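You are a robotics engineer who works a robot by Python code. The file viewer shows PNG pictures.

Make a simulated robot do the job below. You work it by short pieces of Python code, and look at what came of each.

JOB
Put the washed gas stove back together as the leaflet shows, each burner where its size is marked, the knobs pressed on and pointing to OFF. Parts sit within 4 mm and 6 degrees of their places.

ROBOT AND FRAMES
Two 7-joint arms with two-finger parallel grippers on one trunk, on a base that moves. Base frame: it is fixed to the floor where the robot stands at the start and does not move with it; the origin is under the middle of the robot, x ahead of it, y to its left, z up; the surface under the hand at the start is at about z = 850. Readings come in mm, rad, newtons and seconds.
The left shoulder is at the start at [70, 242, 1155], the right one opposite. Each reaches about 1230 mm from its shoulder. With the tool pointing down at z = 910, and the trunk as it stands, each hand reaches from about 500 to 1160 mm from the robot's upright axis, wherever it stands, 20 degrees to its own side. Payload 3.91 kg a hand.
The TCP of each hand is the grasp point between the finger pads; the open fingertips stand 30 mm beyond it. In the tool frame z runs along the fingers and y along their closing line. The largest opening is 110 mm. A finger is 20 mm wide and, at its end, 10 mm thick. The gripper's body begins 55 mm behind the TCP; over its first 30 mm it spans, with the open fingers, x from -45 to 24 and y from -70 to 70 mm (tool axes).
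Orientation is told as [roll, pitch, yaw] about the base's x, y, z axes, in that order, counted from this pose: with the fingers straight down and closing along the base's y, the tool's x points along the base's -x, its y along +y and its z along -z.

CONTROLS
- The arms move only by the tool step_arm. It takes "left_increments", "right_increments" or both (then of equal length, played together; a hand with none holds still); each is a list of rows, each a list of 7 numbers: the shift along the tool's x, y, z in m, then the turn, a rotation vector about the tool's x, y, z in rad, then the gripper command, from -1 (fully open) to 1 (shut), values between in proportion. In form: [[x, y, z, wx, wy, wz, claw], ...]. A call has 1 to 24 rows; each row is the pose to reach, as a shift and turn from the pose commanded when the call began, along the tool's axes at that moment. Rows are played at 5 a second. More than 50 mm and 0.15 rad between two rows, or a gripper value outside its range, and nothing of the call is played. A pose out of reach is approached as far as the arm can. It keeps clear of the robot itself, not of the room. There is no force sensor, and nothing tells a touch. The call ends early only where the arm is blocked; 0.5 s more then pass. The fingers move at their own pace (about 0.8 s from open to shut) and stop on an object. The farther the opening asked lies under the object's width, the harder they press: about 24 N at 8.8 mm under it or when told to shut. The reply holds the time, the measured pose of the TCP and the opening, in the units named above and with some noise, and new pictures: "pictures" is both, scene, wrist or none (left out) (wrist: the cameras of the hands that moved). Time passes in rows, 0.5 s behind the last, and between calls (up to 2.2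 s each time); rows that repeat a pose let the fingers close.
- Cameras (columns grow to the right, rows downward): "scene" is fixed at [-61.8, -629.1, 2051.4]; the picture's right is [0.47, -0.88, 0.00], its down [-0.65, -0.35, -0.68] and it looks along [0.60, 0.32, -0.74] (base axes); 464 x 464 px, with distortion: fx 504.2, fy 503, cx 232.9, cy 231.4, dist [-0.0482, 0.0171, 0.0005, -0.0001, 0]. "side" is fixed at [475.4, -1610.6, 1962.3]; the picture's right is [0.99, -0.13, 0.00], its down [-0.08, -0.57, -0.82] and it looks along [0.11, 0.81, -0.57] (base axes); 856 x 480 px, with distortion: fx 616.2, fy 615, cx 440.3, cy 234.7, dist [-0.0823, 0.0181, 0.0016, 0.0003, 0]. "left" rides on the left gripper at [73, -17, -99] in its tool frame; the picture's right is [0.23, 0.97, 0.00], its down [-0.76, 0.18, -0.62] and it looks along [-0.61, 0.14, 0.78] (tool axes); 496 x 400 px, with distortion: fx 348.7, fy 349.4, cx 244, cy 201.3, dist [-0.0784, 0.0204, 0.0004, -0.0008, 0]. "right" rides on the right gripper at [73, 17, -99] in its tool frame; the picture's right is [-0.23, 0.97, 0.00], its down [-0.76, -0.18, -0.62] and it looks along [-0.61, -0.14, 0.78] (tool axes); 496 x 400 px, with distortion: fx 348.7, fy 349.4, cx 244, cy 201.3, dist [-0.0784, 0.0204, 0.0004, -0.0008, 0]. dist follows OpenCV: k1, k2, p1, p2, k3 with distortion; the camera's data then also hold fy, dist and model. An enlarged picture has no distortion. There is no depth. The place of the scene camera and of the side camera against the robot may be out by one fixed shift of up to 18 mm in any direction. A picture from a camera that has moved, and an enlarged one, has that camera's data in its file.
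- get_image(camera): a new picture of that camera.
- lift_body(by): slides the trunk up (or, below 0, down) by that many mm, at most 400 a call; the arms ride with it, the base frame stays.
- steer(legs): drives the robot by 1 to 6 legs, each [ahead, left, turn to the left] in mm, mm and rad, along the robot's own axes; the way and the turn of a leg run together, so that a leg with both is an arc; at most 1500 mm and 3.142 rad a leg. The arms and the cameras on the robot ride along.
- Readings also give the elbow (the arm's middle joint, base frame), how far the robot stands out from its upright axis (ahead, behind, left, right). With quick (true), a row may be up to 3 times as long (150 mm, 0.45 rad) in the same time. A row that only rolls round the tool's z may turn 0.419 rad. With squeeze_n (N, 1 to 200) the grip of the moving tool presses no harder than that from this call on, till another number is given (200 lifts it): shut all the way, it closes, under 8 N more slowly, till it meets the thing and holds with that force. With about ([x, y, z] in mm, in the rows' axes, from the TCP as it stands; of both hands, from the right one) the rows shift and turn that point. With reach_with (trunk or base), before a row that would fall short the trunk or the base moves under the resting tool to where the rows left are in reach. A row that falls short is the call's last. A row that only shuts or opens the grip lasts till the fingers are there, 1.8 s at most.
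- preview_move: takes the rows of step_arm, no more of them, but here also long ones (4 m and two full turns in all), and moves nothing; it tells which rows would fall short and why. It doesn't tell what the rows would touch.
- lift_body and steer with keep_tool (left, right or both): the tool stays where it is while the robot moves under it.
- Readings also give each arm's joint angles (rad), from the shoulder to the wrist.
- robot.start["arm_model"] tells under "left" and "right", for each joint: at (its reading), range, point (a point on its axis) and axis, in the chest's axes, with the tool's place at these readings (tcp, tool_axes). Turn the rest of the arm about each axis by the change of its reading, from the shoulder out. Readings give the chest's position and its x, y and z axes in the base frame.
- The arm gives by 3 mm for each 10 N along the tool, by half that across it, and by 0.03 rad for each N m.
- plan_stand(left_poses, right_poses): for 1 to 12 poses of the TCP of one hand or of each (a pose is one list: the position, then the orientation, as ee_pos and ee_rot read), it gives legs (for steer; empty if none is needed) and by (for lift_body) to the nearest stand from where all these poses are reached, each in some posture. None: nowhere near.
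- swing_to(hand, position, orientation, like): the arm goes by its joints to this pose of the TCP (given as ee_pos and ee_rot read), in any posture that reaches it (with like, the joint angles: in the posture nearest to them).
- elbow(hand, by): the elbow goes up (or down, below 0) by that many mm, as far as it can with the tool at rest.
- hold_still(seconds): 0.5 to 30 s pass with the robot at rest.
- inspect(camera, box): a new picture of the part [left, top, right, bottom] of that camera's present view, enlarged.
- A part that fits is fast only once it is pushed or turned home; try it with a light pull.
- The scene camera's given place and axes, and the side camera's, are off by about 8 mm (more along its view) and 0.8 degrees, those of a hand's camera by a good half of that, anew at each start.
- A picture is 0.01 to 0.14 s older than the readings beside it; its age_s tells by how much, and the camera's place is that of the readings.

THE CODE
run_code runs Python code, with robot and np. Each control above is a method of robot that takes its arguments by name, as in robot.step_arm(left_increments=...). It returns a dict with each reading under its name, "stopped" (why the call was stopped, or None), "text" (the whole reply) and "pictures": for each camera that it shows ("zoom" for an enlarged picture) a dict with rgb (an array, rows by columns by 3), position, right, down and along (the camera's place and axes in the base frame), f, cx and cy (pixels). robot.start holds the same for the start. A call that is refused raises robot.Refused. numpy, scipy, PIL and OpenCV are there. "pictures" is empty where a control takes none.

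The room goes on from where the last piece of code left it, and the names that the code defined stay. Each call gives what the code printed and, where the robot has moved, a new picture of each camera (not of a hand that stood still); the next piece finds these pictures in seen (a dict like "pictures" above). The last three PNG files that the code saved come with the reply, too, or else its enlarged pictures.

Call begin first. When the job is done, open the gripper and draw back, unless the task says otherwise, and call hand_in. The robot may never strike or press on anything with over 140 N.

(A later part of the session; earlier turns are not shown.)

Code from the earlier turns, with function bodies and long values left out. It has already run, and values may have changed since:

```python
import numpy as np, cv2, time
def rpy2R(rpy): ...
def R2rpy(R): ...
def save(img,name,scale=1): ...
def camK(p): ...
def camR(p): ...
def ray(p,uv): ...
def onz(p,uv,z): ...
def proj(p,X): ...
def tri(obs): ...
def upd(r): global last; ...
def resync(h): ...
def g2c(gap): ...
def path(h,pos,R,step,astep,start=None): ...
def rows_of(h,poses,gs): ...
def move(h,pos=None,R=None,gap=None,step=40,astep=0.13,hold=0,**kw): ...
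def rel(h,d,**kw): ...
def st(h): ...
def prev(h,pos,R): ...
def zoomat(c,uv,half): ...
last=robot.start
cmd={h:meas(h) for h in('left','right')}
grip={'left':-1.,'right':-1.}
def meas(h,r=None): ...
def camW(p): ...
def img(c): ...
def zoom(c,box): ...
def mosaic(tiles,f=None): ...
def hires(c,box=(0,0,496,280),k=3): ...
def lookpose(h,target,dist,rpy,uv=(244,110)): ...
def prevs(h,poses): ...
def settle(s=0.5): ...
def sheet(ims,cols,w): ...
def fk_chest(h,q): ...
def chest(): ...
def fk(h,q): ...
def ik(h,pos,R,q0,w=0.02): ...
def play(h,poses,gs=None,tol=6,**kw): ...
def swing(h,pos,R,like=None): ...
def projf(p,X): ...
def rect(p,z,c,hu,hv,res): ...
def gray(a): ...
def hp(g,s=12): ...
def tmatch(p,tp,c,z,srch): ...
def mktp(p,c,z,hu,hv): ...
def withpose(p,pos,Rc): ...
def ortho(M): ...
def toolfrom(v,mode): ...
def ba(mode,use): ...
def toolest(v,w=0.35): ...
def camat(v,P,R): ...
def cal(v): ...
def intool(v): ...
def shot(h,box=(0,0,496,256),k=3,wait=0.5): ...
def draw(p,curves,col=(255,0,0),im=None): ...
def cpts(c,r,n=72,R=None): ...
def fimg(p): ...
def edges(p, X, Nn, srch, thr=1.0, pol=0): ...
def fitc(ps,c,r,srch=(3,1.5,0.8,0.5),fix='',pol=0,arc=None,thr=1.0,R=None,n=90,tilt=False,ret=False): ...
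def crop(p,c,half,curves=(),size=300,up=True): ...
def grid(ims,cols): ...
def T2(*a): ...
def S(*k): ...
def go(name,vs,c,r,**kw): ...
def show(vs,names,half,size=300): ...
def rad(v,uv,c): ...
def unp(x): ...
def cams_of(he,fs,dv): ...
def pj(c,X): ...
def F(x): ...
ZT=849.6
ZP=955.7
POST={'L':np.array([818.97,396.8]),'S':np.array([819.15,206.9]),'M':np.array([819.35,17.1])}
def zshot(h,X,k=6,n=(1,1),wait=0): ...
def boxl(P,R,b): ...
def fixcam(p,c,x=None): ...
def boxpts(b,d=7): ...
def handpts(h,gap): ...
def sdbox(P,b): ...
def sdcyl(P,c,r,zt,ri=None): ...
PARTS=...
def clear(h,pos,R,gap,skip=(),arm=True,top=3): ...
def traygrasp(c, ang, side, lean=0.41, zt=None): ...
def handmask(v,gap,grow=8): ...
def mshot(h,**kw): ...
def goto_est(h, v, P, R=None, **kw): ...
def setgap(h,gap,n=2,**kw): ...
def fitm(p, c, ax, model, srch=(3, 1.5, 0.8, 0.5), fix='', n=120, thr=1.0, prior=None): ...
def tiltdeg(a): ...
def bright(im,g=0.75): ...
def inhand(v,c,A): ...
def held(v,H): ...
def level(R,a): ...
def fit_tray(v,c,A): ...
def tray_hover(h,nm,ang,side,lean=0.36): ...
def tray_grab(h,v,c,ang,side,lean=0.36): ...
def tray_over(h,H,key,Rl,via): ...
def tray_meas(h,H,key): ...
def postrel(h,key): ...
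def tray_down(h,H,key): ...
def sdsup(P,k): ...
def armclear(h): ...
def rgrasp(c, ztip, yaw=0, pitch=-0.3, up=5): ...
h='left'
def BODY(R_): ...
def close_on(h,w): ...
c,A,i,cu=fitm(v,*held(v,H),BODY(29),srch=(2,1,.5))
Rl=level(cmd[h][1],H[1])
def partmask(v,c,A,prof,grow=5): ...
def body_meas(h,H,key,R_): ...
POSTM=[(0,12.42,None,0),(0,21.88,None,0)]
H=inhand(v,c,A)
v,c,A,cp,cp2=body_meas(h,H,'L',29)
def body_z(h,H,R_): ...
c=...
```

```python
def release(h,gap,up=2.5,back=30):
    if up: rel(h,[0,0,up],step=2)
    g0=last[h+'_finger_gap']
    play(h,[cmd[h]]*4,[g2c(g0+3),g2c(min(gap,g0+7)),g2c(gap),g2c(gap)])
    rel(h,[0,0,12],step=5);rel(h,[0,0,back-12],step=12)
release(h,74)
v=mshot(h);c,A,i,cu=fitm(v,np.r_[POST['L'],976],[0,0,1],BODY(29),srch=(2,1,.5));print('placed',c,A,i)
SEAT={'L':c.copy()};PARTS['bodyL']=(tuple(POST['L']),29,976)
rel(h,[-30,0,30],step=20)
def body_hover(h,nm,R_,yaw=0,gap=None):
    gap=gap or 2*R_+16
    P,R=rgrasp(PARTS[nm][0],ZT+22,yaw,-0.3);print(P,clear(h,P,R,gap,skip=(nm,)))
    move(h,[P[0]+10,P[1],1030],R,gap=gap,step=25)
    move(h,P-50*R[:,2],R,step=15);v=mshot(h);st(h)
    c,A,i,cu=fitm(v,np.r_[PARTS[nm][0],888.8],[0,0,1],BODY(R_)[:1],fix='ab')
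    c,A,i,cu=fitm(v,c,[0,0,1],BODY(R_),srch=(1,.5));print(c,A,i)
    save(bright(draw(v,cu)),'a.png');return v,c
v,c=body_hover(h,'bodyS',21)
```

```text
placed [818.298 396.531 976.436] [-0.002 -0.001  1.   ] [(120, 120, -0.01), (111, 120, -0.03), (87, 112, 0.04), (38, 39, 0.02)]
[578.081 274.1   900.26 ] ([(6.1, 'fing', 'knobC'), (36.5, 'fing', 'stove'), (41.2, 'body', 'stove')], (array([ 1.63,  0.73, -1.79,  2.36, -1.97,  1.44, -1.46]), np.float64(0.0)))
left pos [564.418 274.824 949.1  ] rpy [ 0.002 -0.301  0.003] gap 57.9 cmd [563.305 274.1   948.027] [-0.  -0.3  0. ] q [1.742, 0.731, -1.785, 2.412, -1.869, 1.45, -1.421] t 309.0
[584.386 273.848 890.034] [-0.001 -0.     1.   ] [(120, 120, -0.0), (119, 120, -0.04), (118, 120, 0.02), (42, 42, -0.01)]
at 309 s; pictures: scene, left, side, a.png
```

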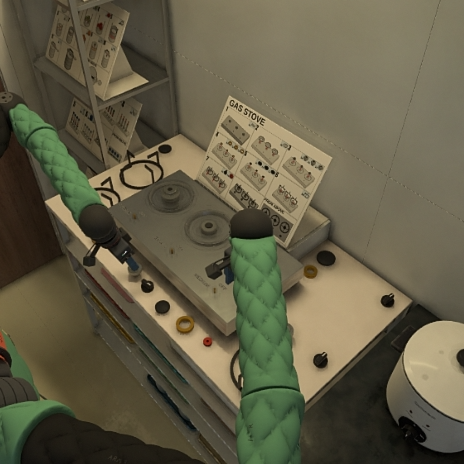

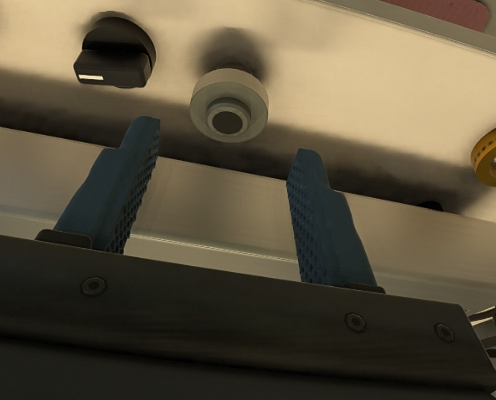

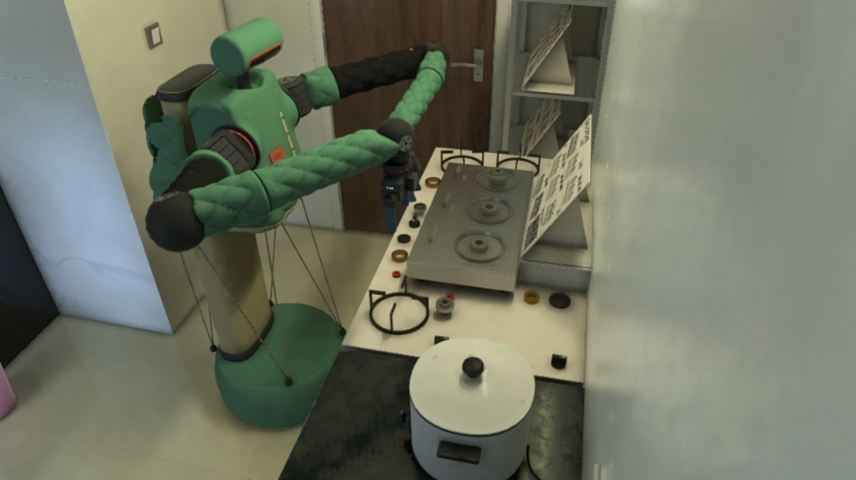

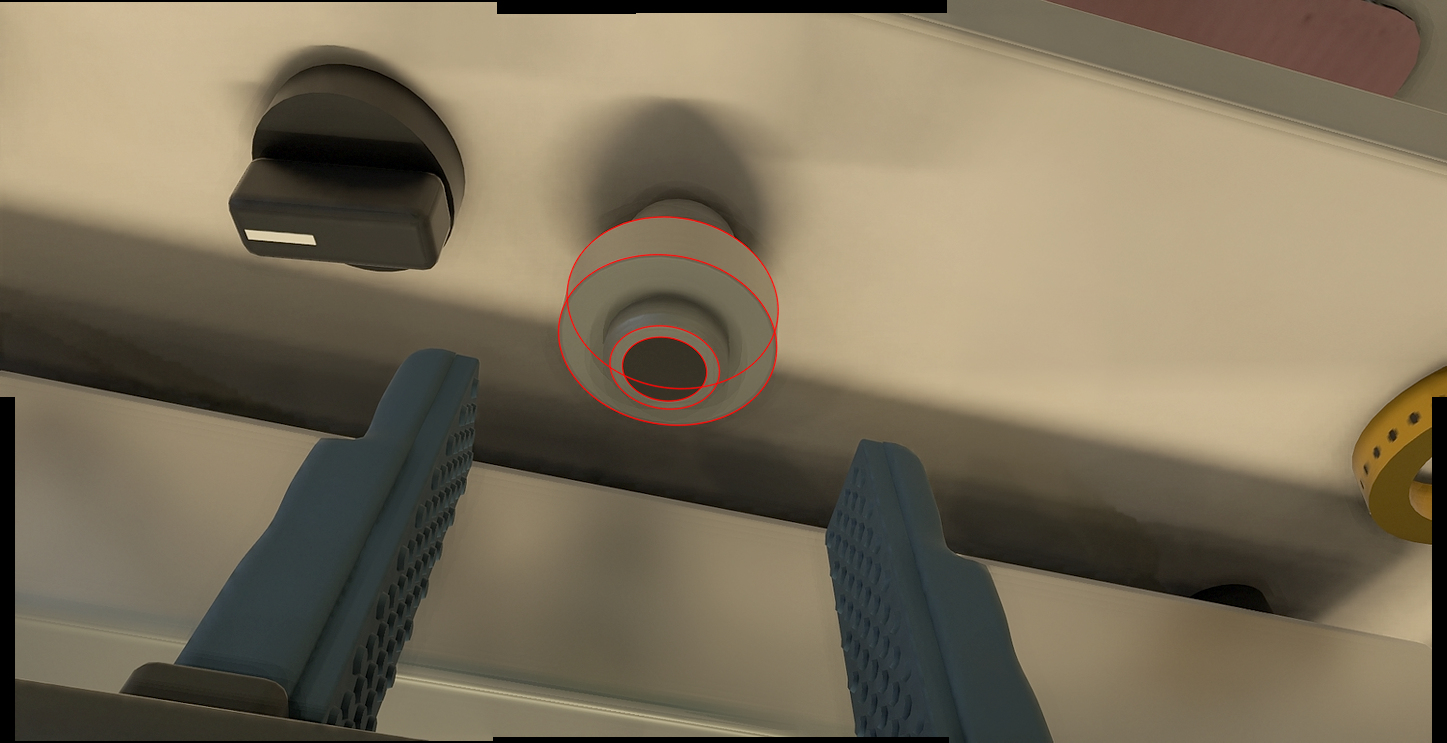

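```python
def body_grab(h,v,c,R_,yaw=0):
    P,R=rgrasp(c,c[2]-16,yaw,-0.3)
    goto_est(h,v,P-20*R[:,2],R,step=10,gap=2*R_+12);goto_est(h,v,P,R,step=5)
    v=mshot(h,box=(110,10,380,250),k=3)
    c2,A,i,cu=fitm(v,c,[0,0,1],BODY(R_),srch=(2,1,.5));H=inhand(v,c2,A);print('down',c2,i,H)
    assert abs(H[0][1])<2.5 and i[0][0]>100 and np.linalg.norm(c2-c)<3
    close_on(h,2*R_)
    rel(h,[0,0,10],step=5);rel(h,[-5,0,30],step=12)
    v=mshot(h,box=(110,10,380,250),k=3);c,A,i,cu=fitm(v,*held(v,H),BODY(R_),srch=(2,1,.5));H=inhand(v,c,A);print('held',c,A,i,H)
    assert i[0][0]>100
    return H
def body_over(h,H,key,R_,Rn=None):
    move(h,[cmd[h][0][0],cmd[h][0][1],1075],step=25)
    Rl=level(cmd[h][1] if Rn is None else Rn,H[1])
    move(h,np.r_[POST[key],ZP+39+70]-Rl@H[0],Rl,step=25)
    move(h,np.r_[POST[key],ZP+39+15]-Rl@H[0],Rl,step=12)
    v,c,A,cp,cp2=body_meas(h,H,key,R_);d=(cp+cp2)/2-(c-39.1*A)
    assert np.linalg.norm(d[:2])<5
    rel(h,[d[0],d[1],d[2]+4],step=3)
    v,c,A,cp,cp2=body_meas(h,H,key,R_);d=(cp+cp2)/2-(c-39.1*A);return d
H=body_grab(h,v,c,21)
d=body_over(h,H,'S',21);print(d)
```

```text
down [584.806 273.583 888.946] [(120, 120, 0.0), (120, 120, -0.06), (120, 120, 0.02), (41, 41, -0.0)] (array([-3.06 , -0.186, 14.992]), array([-0.295,  0.002, -0.956]))
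gap 40.2
held [579.878 273.653 929.349] [0.003 0.001 1.   ] [(120, 120, -0.0), (120, 120, -0.07), (74, 77, 0.03), (40, 40, 0.01)] (array([-3.459,  0.107, 14.585]), array([-0.299,  0.002, -0.954]))
body [ 820.717  207.62  1009.792] [-0.     0.001  1.   ] [(120, 120, -0.0), (115, 120, -0.06), (70, 80, 0.05), (39, 41, -0.0)]
post [818.789 207.019 956.233] [(79, 79, -0.0), (86, 88, 0.01)]
post z fixed [819.138 207.049 955.7  ] [(79, 79, -0.01), (86, 88, -0.06)]
offset [ -1.942  -0.558 -14.459] [ -1.593  -0.528 -14.992]
body [818.263 206.742 999.796] [0.002 0.002 1.   ] [(120, 120, -0.01), (115, 120, -0.07), (77, 80, 0.05), (41, 42, 0.01)]
post [818.559 207.316 956.292] [(59, 59, -0.0), (73, 73, 0.01)]
post z fixed [818.972 207.362 955.7  ] [(58, 58, 0.01), (72, 72, -0.06)]
offset [ 0.365  0.635 -4.404] [ 0.778  0.681 -4.996]
[ 0.571  0.658 -4.7  ]
at 324 s; pictures: scene, left, side, a.png
```

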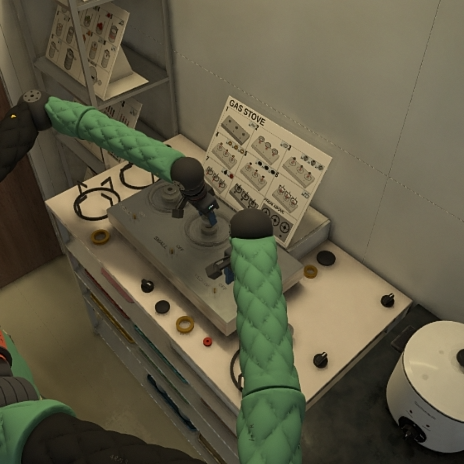

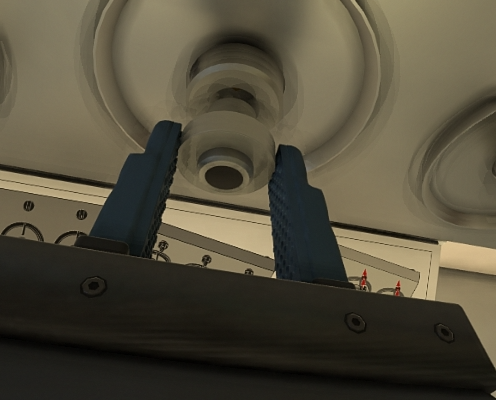

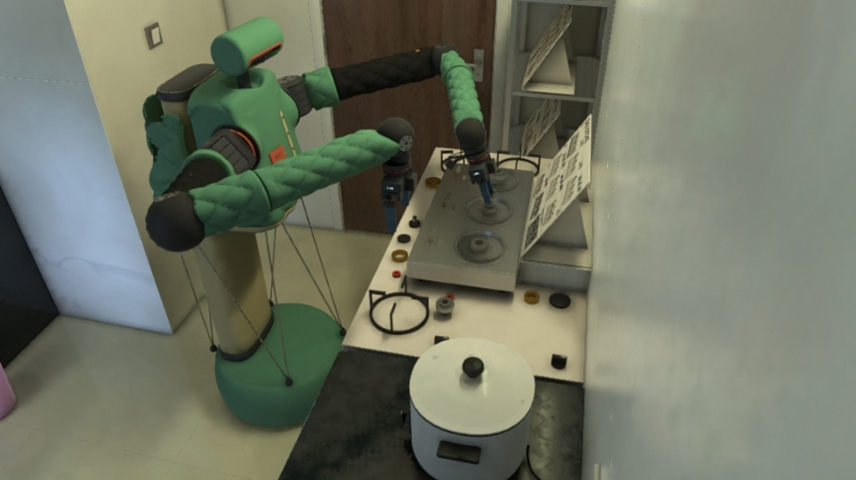

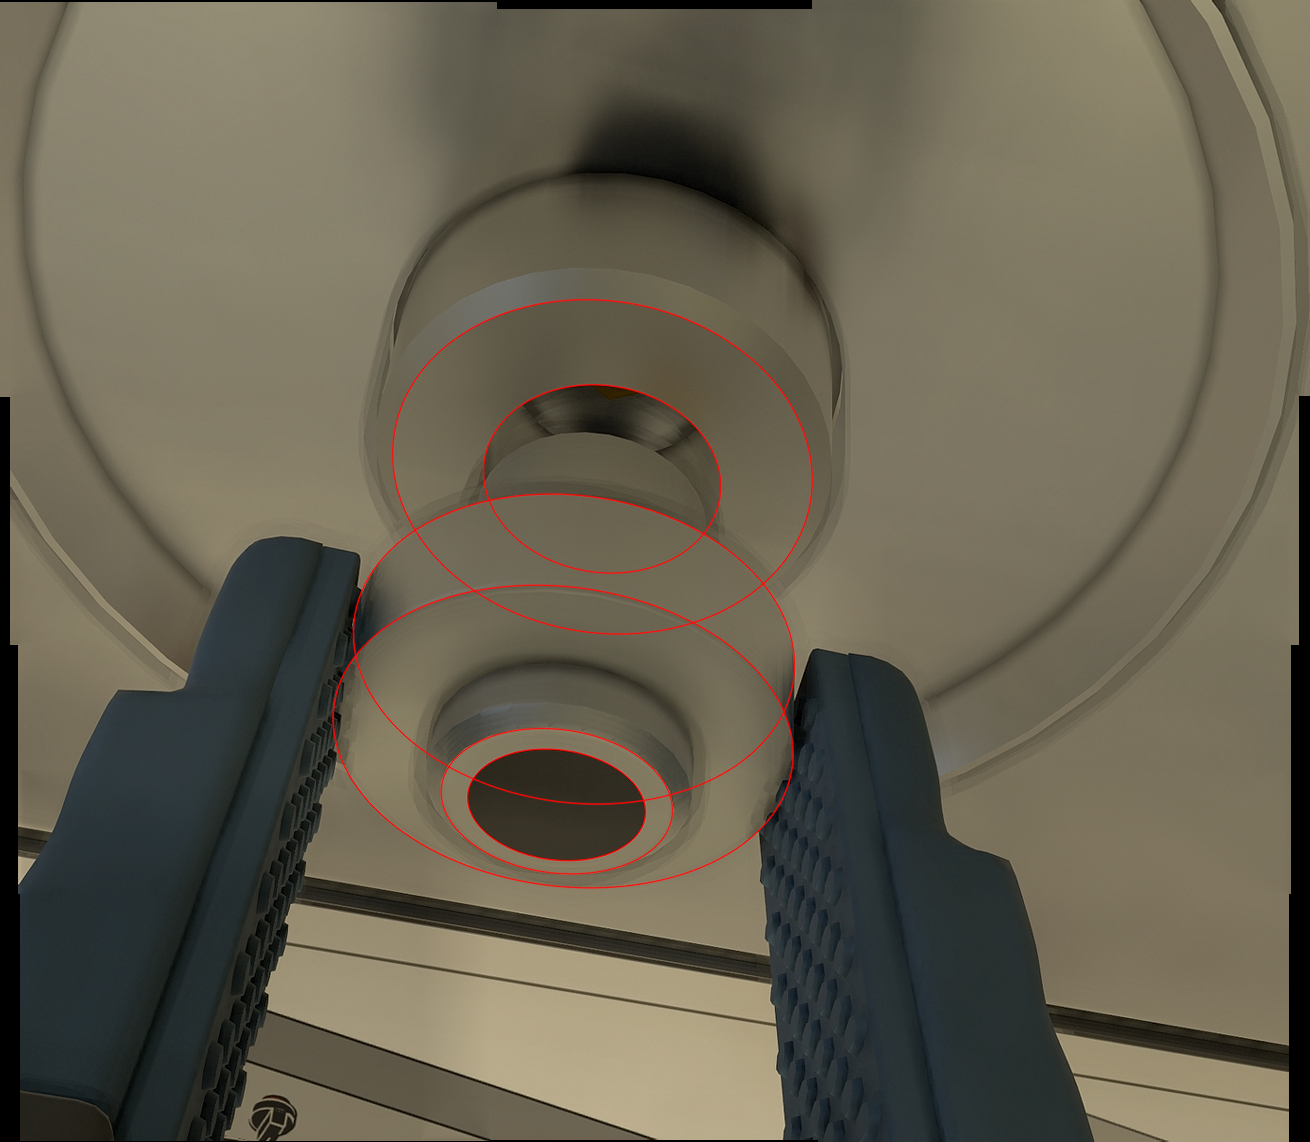

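```python
def body_down(h,H,key,R_,d):
    rel(h,[d[0]*.7,d[1]*.7,d[2]+1],step=3);rel(h,[0,0,-9],step=2);c=body_z(h,H,R_)
    assert c[2]<989.5
    rel(h,[0,0,976-c[2]-2],step=2);c=body_z(h,H,R_)
    assert c[2]<977.5
    release(h,2*R_+14,up=1.5)
    v=mshot(h);c,A,i,cu=fitm(v,np.r_[POST[key],976],[0,0,1],BODY(R_),srch=(2,1,.5));print('placed',c,A,i)
    SEAT[key]=c.copy();PARTS['body'+key]=(tuple(POST[key]),R_,976);save(bright(draw(v,cu)),'b.png')
    rel(h,[-30,0,40],step=20)
body_down(h,H,'S',21,d)
move(h,[640,480,1100],[0,-0.2,0],step=30)
h='right'
for yaw in(0,0.4,0.8,-0.4,-0.8):
    P,R=rgrasp(PARTS['bodyM'][0],ZT+23,yaw,-0.3);print(yaw,clear(h,P,R,64,skip=('bodyM',)))
```

```text
top [819.35 206.24 986.75] tilt 0.0 slip [-0.04  0.02  0.04] lag [ 1.55 -0.58  0.52] [120, 109, 71, 41]
top [818.12 206.39 976.47] tilt 0.0 slip [-0.05  0.01  0.06] lag [ 0.29 -0.42  3.01] [120, 103, 61, 41]
placed [819.259 207.156 976.117] [ 0.    -0.001  1.   ] [(120, 120, -0.01), (98, 120, -0.06), (57, 120, 0.2), (42, 42, 0.01)]
0 ([(10.3, 'fing', 'redA'), (11.1, 'fing', 'supA'), (22.5, 'body', 'stove')], (array([ 1.91,  1.07, -2.13,  1.98, -1.78,  1.08, -2.19]), np.float64(0.0)))
0.4 ([(15.2, 'fing', 'redA'), (26.1, 'fing', 'supA'), (28.6, 'body', 'supA')], (array([ 1.91,  1.1 , -2.13,  1.96, -1.66,  1.01, -2.69]), np.float64(0.0)))
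0.8 ([(21.1, 'fing', 'supA'), (23.0, 'fing', 'redA'), (28.6, 'body', 'supA')], (array([ 2.09,  1.03, -2.38,  1.97, -1.57,  0.85, -3.  ]), np.float64(3.56)))
-0.4 ([(-1.2, 'fing', 'supA'), (10.2, 'fing', 'redA'), (12.9, 'body', 'stove')], (array([ 1.9 ,  1.03, -2.13,  1.98, -1.83,  1.19, -1.75]), np.float64(0.0)))
-0.8 ([(-3.2, 'fing', 'supA'), (13.1, 'body', 'stove'), (15.4, 'cam', 'stove')], (array([ 1.9 ,  0.98, -2.12,  1.95, -1.81,  1.3 , -1.34]), np.float64(0.0)))
at 337 s; pictures: scene, left, side, b.png
```

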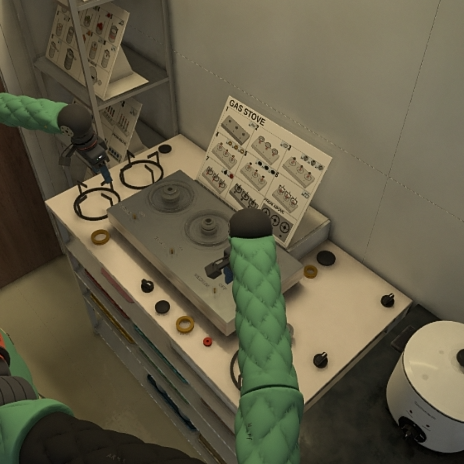

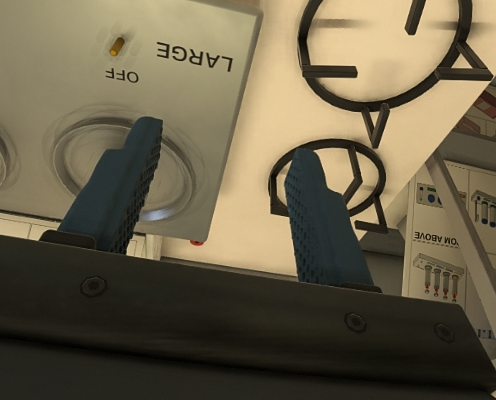

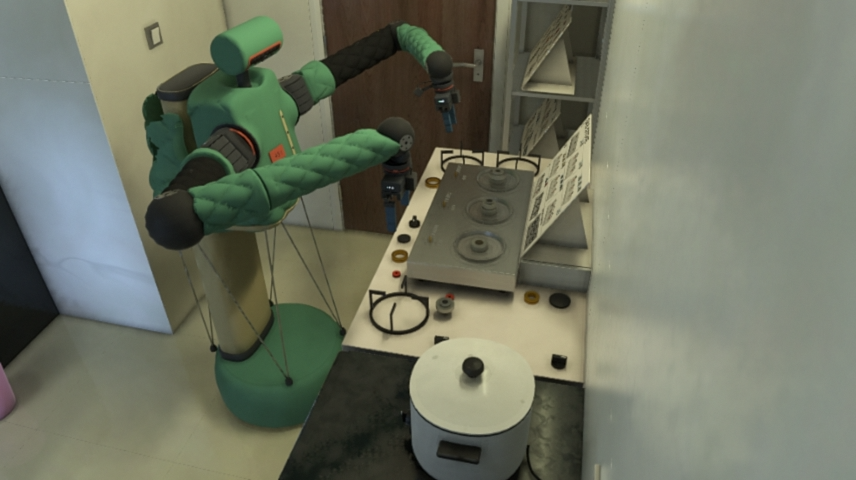

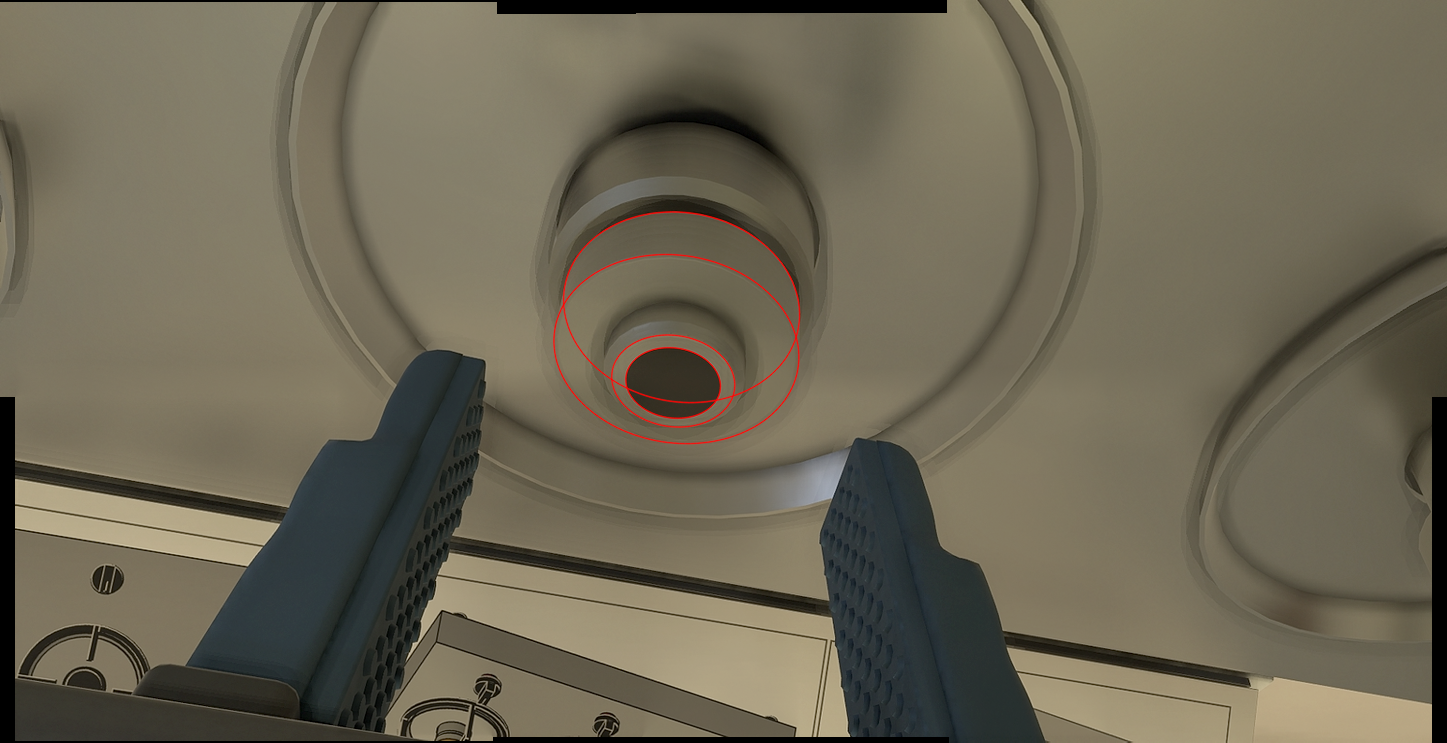

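```python
v,c=body_hover(h,'bodyM',25,yaw=0.4)
```

```text
[ 756.375 -175.602  900.26 ] ([(14.2, 'fing', 'redA'), (26.6, 'fing', 'supA'), (27.6, 'body', 'supA')], (array([ 1.91,  1.1 , -2.13,  1.96, -1.66,  1.  , -2.69]), np.float64(0.0)))
right pos [ 742.348 -181.734  947.8  ] rpy [ 0.003 -0.3    0.399] gap 66.3 cmd [ 742.765 -181.356  948.027] [ 0.  -0.3  0.4] q [1.957, 1.162, -2.061, 2.018, -1.625, 1.107, -2.697] t 341.4
[ 762.527 -172.795  889.169] [-0.001  0.001  1.   ] [(120, 120, -0.02), (107, 120, -0.06), (109, 120, 0.05), (40, 40, 0.0)]
at 341 s; pictures: scene, right, side, a.png
```

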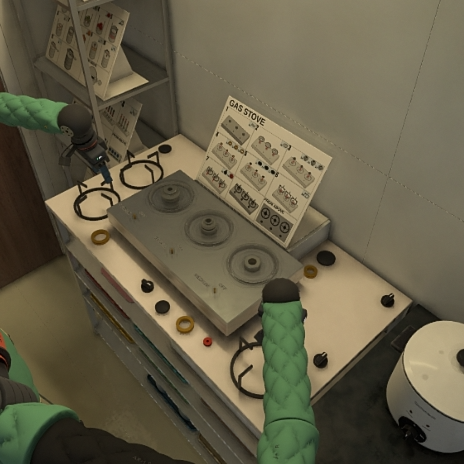

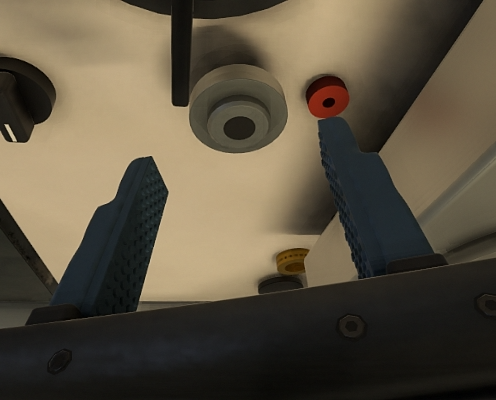

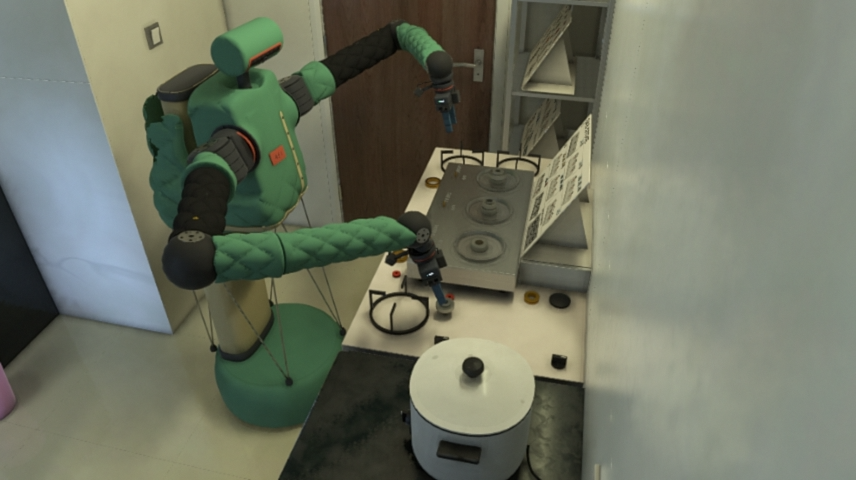

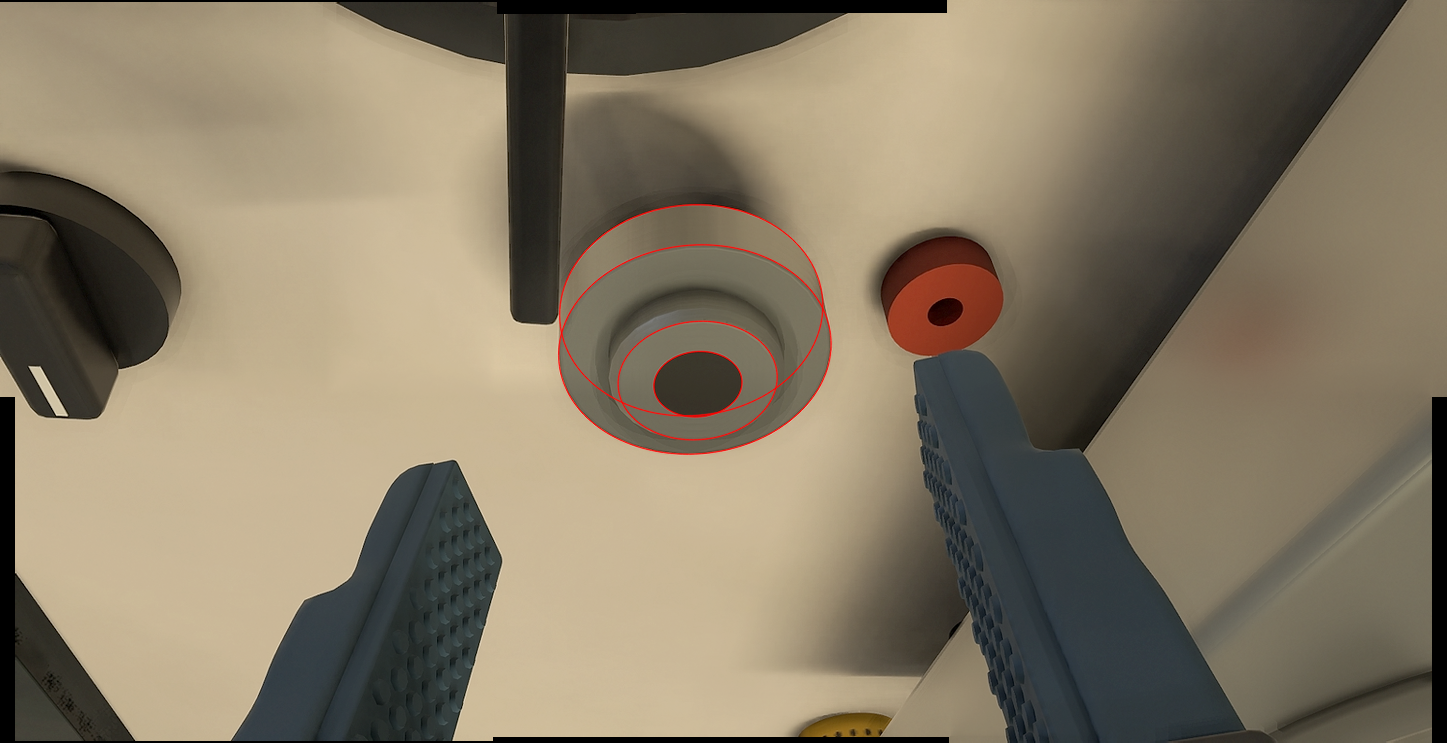

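```python
H=body_grab(h,v,c,25,yaw=0.4)
d=body_over(h,H,'M',25,rpy2R([0,-0.3,0]));print(d)
```

```text
down [ 763.155 -172.708  888.67 ] [(120, 120, -0.01), (113, 120, -0.06), (101, 112, 0.04), (39, 40, 0.0)] (array([-1.809, -0.961, 14.209]), array([-0.297, -0.003, -0.955]))
gap 48.3
held [ 757.405 -172.673  928.677] [-0.001  0.002  1.   ] [(120, 120, -0.01), (116, 120, -0.05), (79, 79, 0.04), (36, 38, 0.01)] (array([-1.911,  0.079, 14.082]), array([-0.293,  0.002, -0.956]))
body [ 820.149   18.872 1009.765] [-0.001  0.003  1.   ] [(120, 120, -0.01), (118, 120, -0.04), (80, 82, 0.04), (40, 40, 0.01)]
post [819.821  17.719 956.425] [(74, 74, 0.0), (60, 60, 0.01)]
post z fixed [820.269  17.622 955.7  ] [(75, 75, -0.0), (61, 61, -0.06)]
offset [ -0.361  -1.046 -14.24 ] [  0.086  -1.143 -14.965]
body [818.767  16.408 999.287] [0. 0. 1.] [(120, 120, -0.02), (118, 120, -0.05), (79, 83, 0.05), (39, 40, 0.02)]
post [819.701  16.99  956.429] [(47, 47, 0.01), (42, 42, 0.01)]
post z fixed [820.191  16.881 955.7  ] [(47, 47, 0.02), (42, 42, -0.03)]
offset [ 0.945  0.599 -3.758] [ 1.434  0.49  -4.487]
[ 1.189  0.545 -4.123]
at 357 s; pictures: scene, right, side, a.png
```

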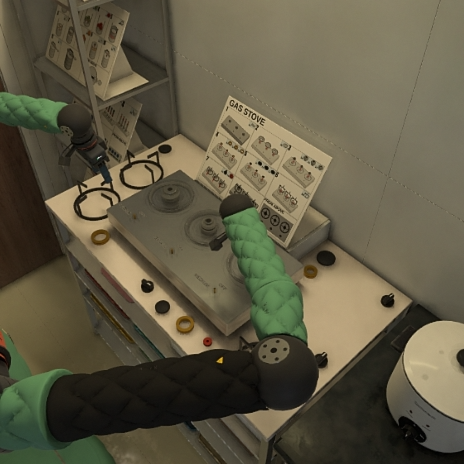

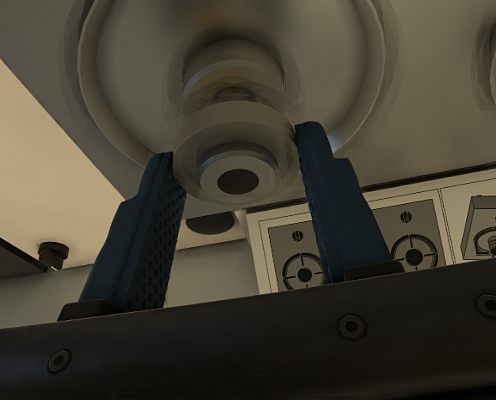

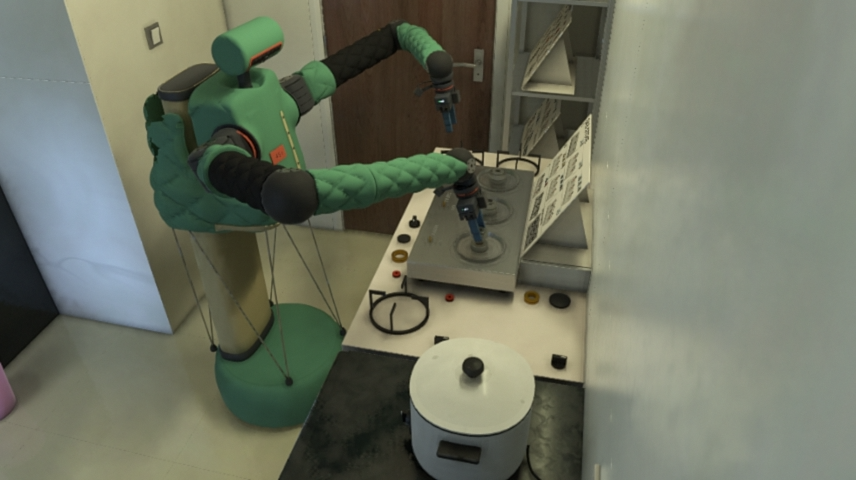

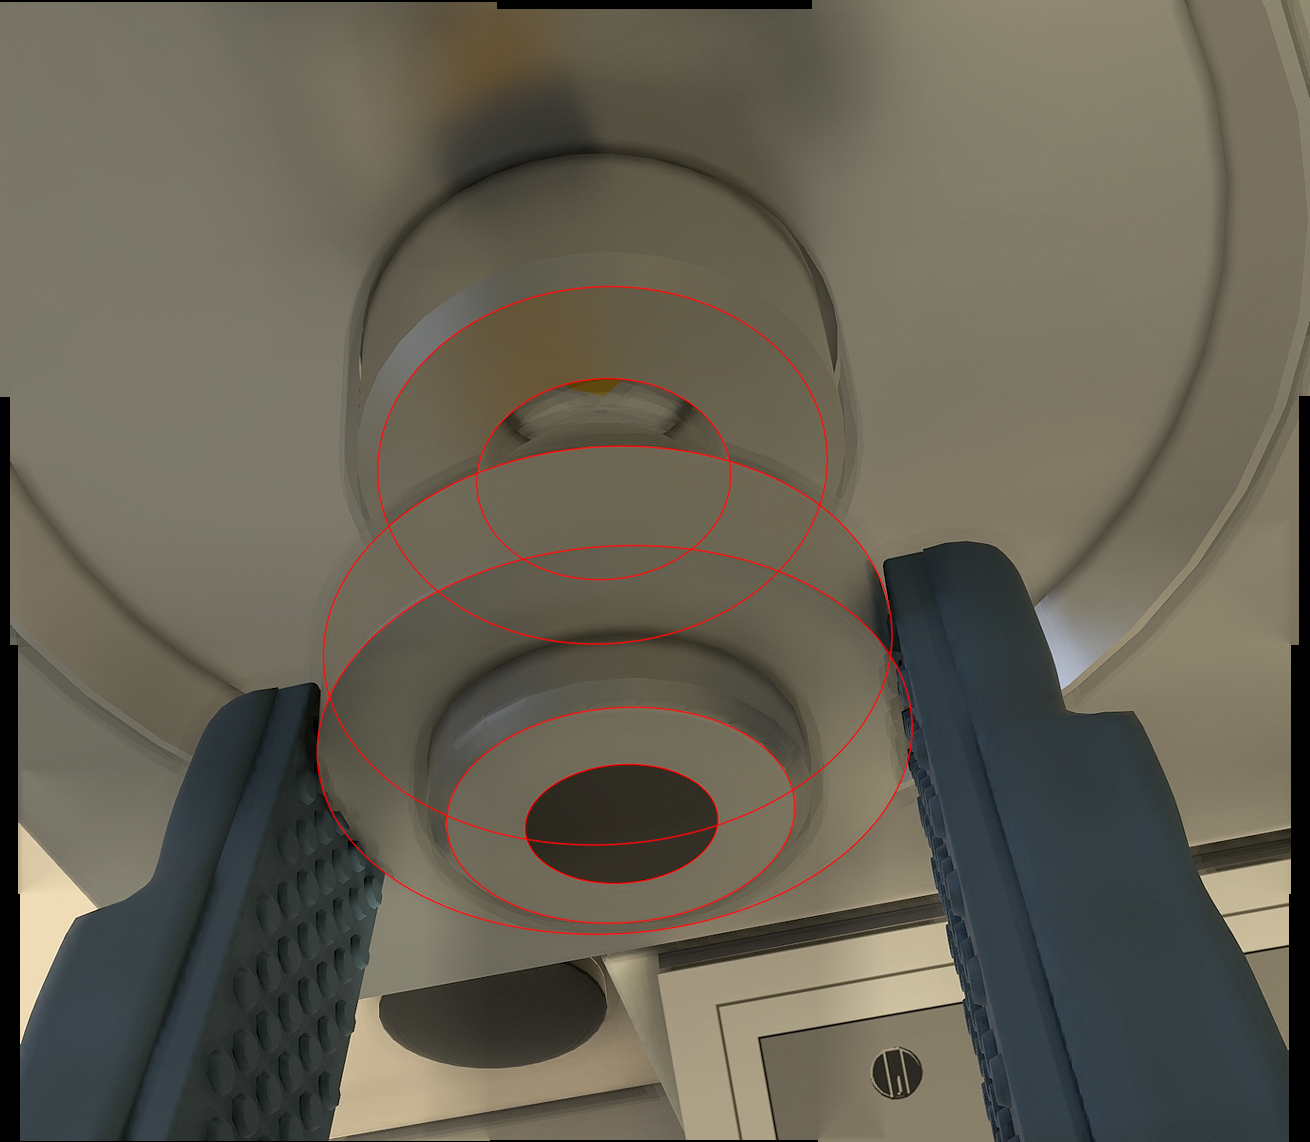

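```python
body_down(h,H,'M',25,d)
def CROWN(R_): return [(0,R_-0.11,None,0),(0,R_-8.43,None,0),(-14,R_-0.11,(-1,-.3),0),(-14,R_-8.43,(.6,1),0)]
def hover(h,nm,ztop,ztip,model,gap,yaw=0,pitch=-0.3,back=50,zs=1030,via=()):
    P,R=rgrasp(PARTS[nm][0],ztip,yaw,pitch);print(P,clear(h,P,R,gap,skip=(nm,)))
    for w in via: move(h,w,R,gap=gap,step=25)
    Ph=P-back*R[:,2]
    move(h,[Ph[0]+10,Ph[1],zs],R,gap=gap,step=25)
    move(h,Ph,R,step=15);v=mshot(h);st(h)
    c,A,i,cu=fitm(v,np.r_[PARTS[nm][0],ztop],[0,0,1],model,fix='zab',srch=(4,2,1))
    c,A,i,cu=fitm(v,c,[0,0,1],model,srch=(1,.5),fix='ab');print(c,A,i)
    save(bright(draw(v,cu)),'a.png');return v,c
v,c=hover(h,'crM',863.6,ZT+4.5,CROWN(25),64)
```

```text
top [819.92  16.62 987.38] tilt 0.1 slip [-0.02  0.    0.03] lag [-0.15  0.24  0.43] [120, 115, 75, 39]
top [819.59  17.68 975.69] tilt 0.1 slip [-0.03 -0.01  0.02] lag [-0.5   1.31  2.11] [120, 109, 71, 38]
placed [820.09   17.826 976.916] [-0.005 -0.     1.   ] [(120, 120, -0.0), (118, 120, -0.03), (74, 115, 0.04), (39, 40, 0.04)]
[575.881  32.6   882.76 ] ([(19.9, 'fing', 'capS'), (27.9, 'fing', 'redB'), (32.9, 'body', 'stove')], (array([ 1.85,  0.85, -2.1 ,  2.39, -1.99,  1.22, -1.53]), np.float64(0.0)))
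right pos [559.976  33.056 932.1  ] rpy [ 0.    -0.298 -0.001] gap 64.4 cmd [561.105  32.6   930.527] [ 0.  -0.3  0. ] q [1.995, 0.85, -2.119, 2.457, -1.887, 1.222, -1.51] t 371.5
[582.291  32.386 864.046] [0. 0. 1.] [(118, 118, -0.01), (120, 120, -0.01), (10, 41, 0.4), (4, 40, -0.57)]
at 371 s; pictures: scene, right, side, b.png, a.png
```

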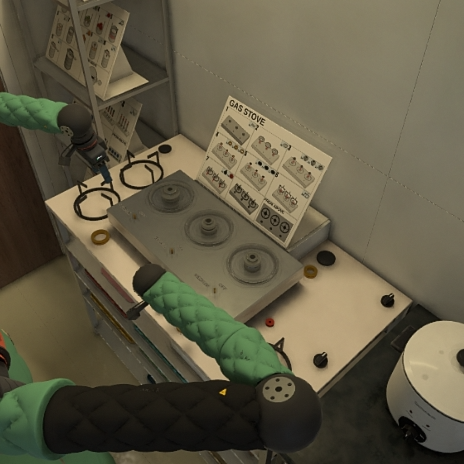

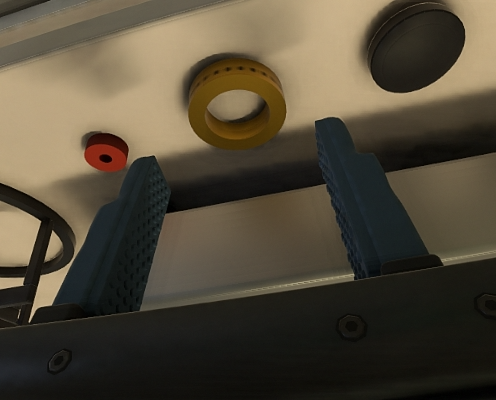

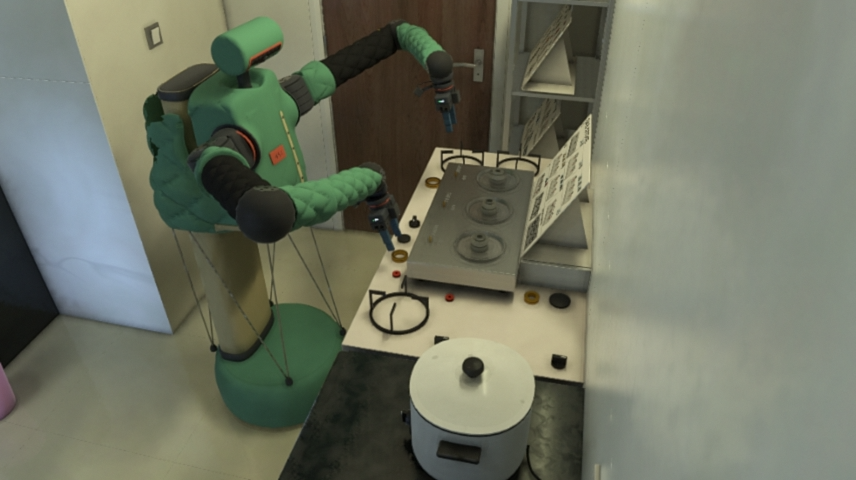

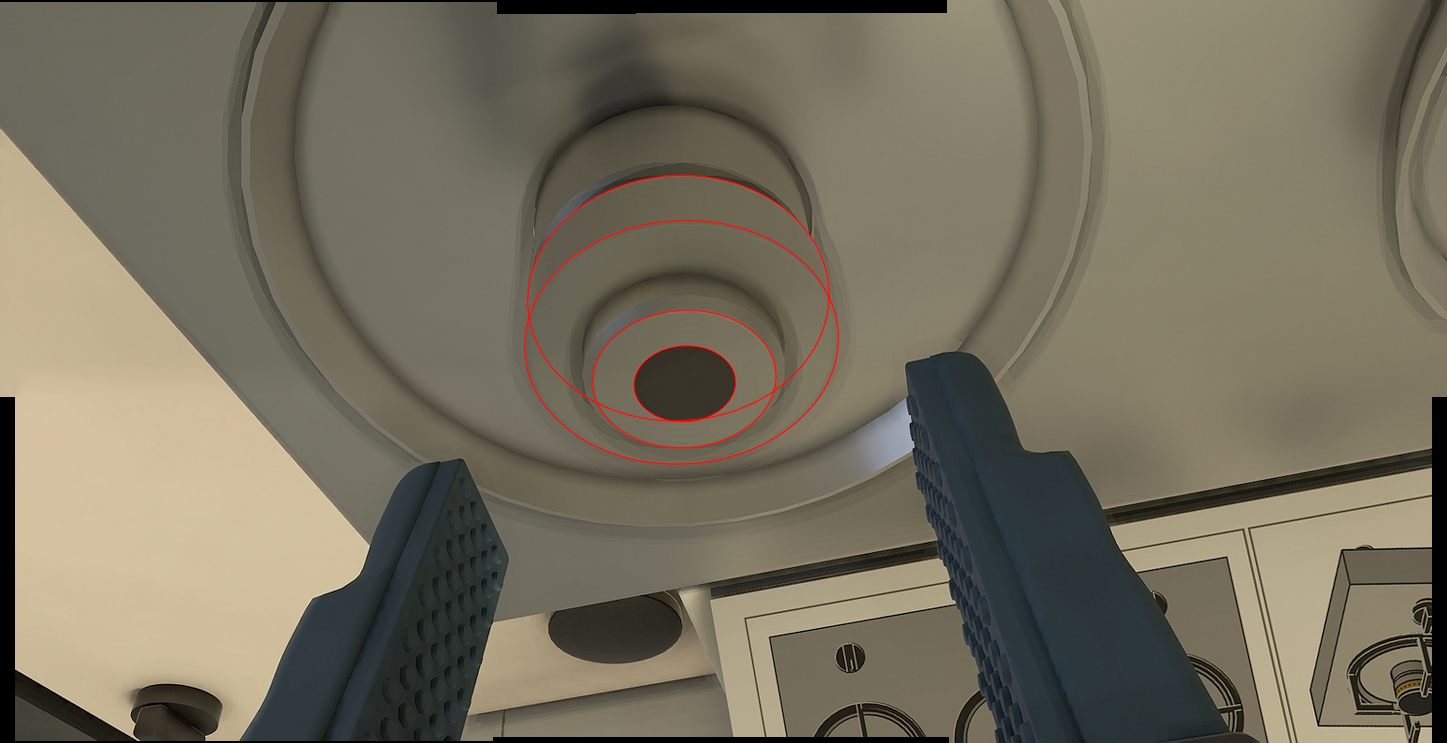

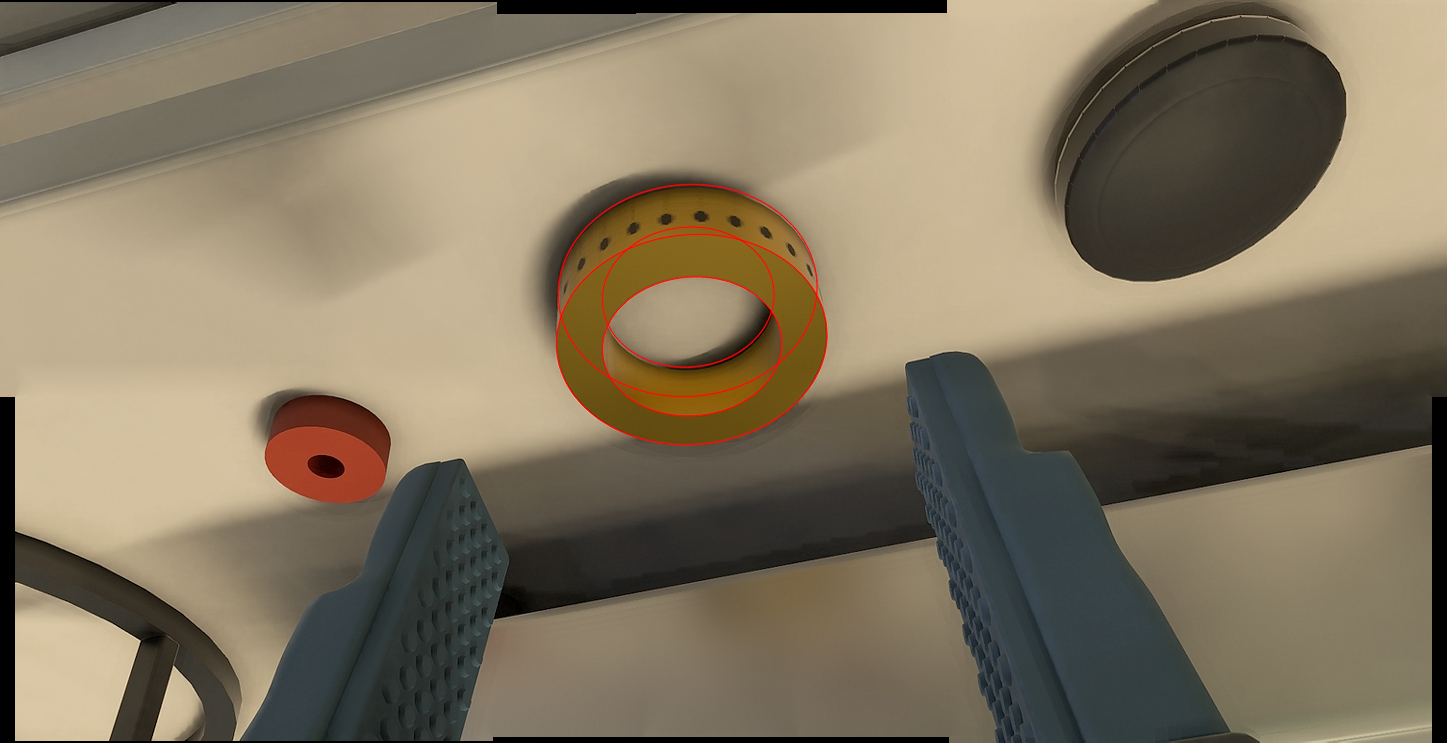

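```python
def CROWN(R_): return [(0,R_-0.11,None,0),(0,R_-8.43,None,0),(-13,R_-0.11,(-1,-.3),0),(-13,R_-8.43,(.6,1),0)]
BOX=(110,10,380,250)
def grab(h,v,c,model,w,dtip,yaw=0,pitch=-0.3,extra=12,lift=(0,0,30),tilt=True):
    P,R=rgrasp(c,c[2]-dtip,yaw,pitch)
    goto_est(h,v,P-20*R[:,2],R,step=10,gap=w+extra);goto_est(h,v,P,R,step=5)
    v=mshot(h,box=BOX,k=3)
    c2,A,i,cu=fitm(v,c,[0,0,1],model,srch=(2,1,.5),fix='ab');H=inhand(v,c2,A);print('down',c2,i,H)
    save(bright(draw(v,cu)),'b.png')
    assert abs(H[0][1])<2.5 and i[0][0]>0.6*i[0][1] and np.linalg.norm(c2-c)<3.5
    close_on(h,w)
    rel(h,[0,0,10],step=5);rel(h,lift,step=12)
    v=mshot(h,box=BOX,k=5);c,A,i,cu=fitm(v,*held(v,H),model,srch=(2,1,.5),fix='' if tilt else 'ab');H=inhand(v,c,A);print('held',c,A,i,H)
    save(bright(draw(v,cu)),'b.png')
    assert i[0][0]>0.6*i[0][1]
    return H
def crown_meas(h,H,key,R_):
    v=mshot(h,box=BOX,k=5)
    c,A,i,cu=fitm(v,*held(v,H),CROWN(R_),srch=(2,1,.5));print('crown',c,A,i)
    q=partmask(v,c,A,[(0,-13,R_)])
    M=BODY(R_)
    cp,_,i,cu0=fitm(q,np.r_[POST[key],976.1],[0,0,1],M,srch=(2,1,.5,.3),fix='ab');print('body',cp,i)
    cp2,_,i,_=fitm(q,np.r_[POST[key],976.1],[0,0,1],M,srch=(2,1,.5,.3),fix='zab');print('body z fixed',cp2)
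    tip=c-13*A;print('offset',cp-tip,cp2-tip)
    save(bright(draw(v,cu[:2]+cu0)),'a.png');return (cp+cp2)/2-tip
def crown_over(h,H,key,R_,Rn=None,via=()):
    move(h,[cmd[h][0][0],cmd[h][0][1],1060],step=25)
    Rl=level(cmd[h][1] if Rn is None else Rn,H[1])
    for w in via: move(h,w,Rl,step=25)
    move(h,np.r_[POST[key],976+13+55]-Rl@H[0],Rl,step=25)
    move(h,np.r_[POST[key],976+13+28]-Rl@H[0],Rl,step=12)
    d=crown_meas(h,H,key,R_);assert np.linalg.norm(d[:2])<5
    rel(h,[d[0],d[1],d[2]+5],step=4)
    return crown_meas(h,H,key,R_)
H=grab(h,v,c,CROWN(25),50,8.5,lift=(-5,0,30))
d=crown_over(h,H,'M',25);print(d)
```

```text
down [582.704  32.829 863.96 ] [(120, 120, -0.0), (119, 120, 0.01), (40, 40, -0.0), (40, 40, 0.0)] (array([-1.782,  0.552, 22.059]), array([-0.294,  0.003, -0.956]))
gap 48.5
held [578.7    31.6   904.352] [-0.003 -0.006  1.   ] [(81, 81, -0.01), (120, 120, 0.01), (40, 40, 0.01), (40, 40, 0.01)] (array([-2.172,  0.022, 21.739]), array([-0.298, -0.005, -0.954]))
crown [ 819.809   18.017 1016.432] [-0.    -0.004  1.   ] [(78, 78, -0.01), (120, 120, 0.02), (40, 40, 0.0), (40, 40, 0.0)]
body [820.149  17.484 975.729] [(48, 48, -0.03), (37, 45, -0.02), (62, 71, -0.01), (40, 40, 0.02)]
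body z fixed [819.918  17.519 976.1  ]
offset [  0.335  -0.585 -27.703] [  0.104  -0.55  -27.332]
crown [820.324  18.166 993.964] [ 0.    -0.004  1.   ] [(74, 76, -0.01), (120, 120, 0.02), (40, 40, -0.0), (37, 40, -0.0)]
body [820.893  17.092 976.19 ] [(0, 0, 0), (0, 0, 0), (56, 56, 0.03), (40, 40, -0.02)]
body z fixed [820.952  17.077 976.1  ]
offset [ 0.572 -1.122 -4.774] [ 0.631 -1.138 -4.864]
[ 0.601 -1.13  -4.819]
at 388 s; pictures: scene, right, side, b.png, a.png
```

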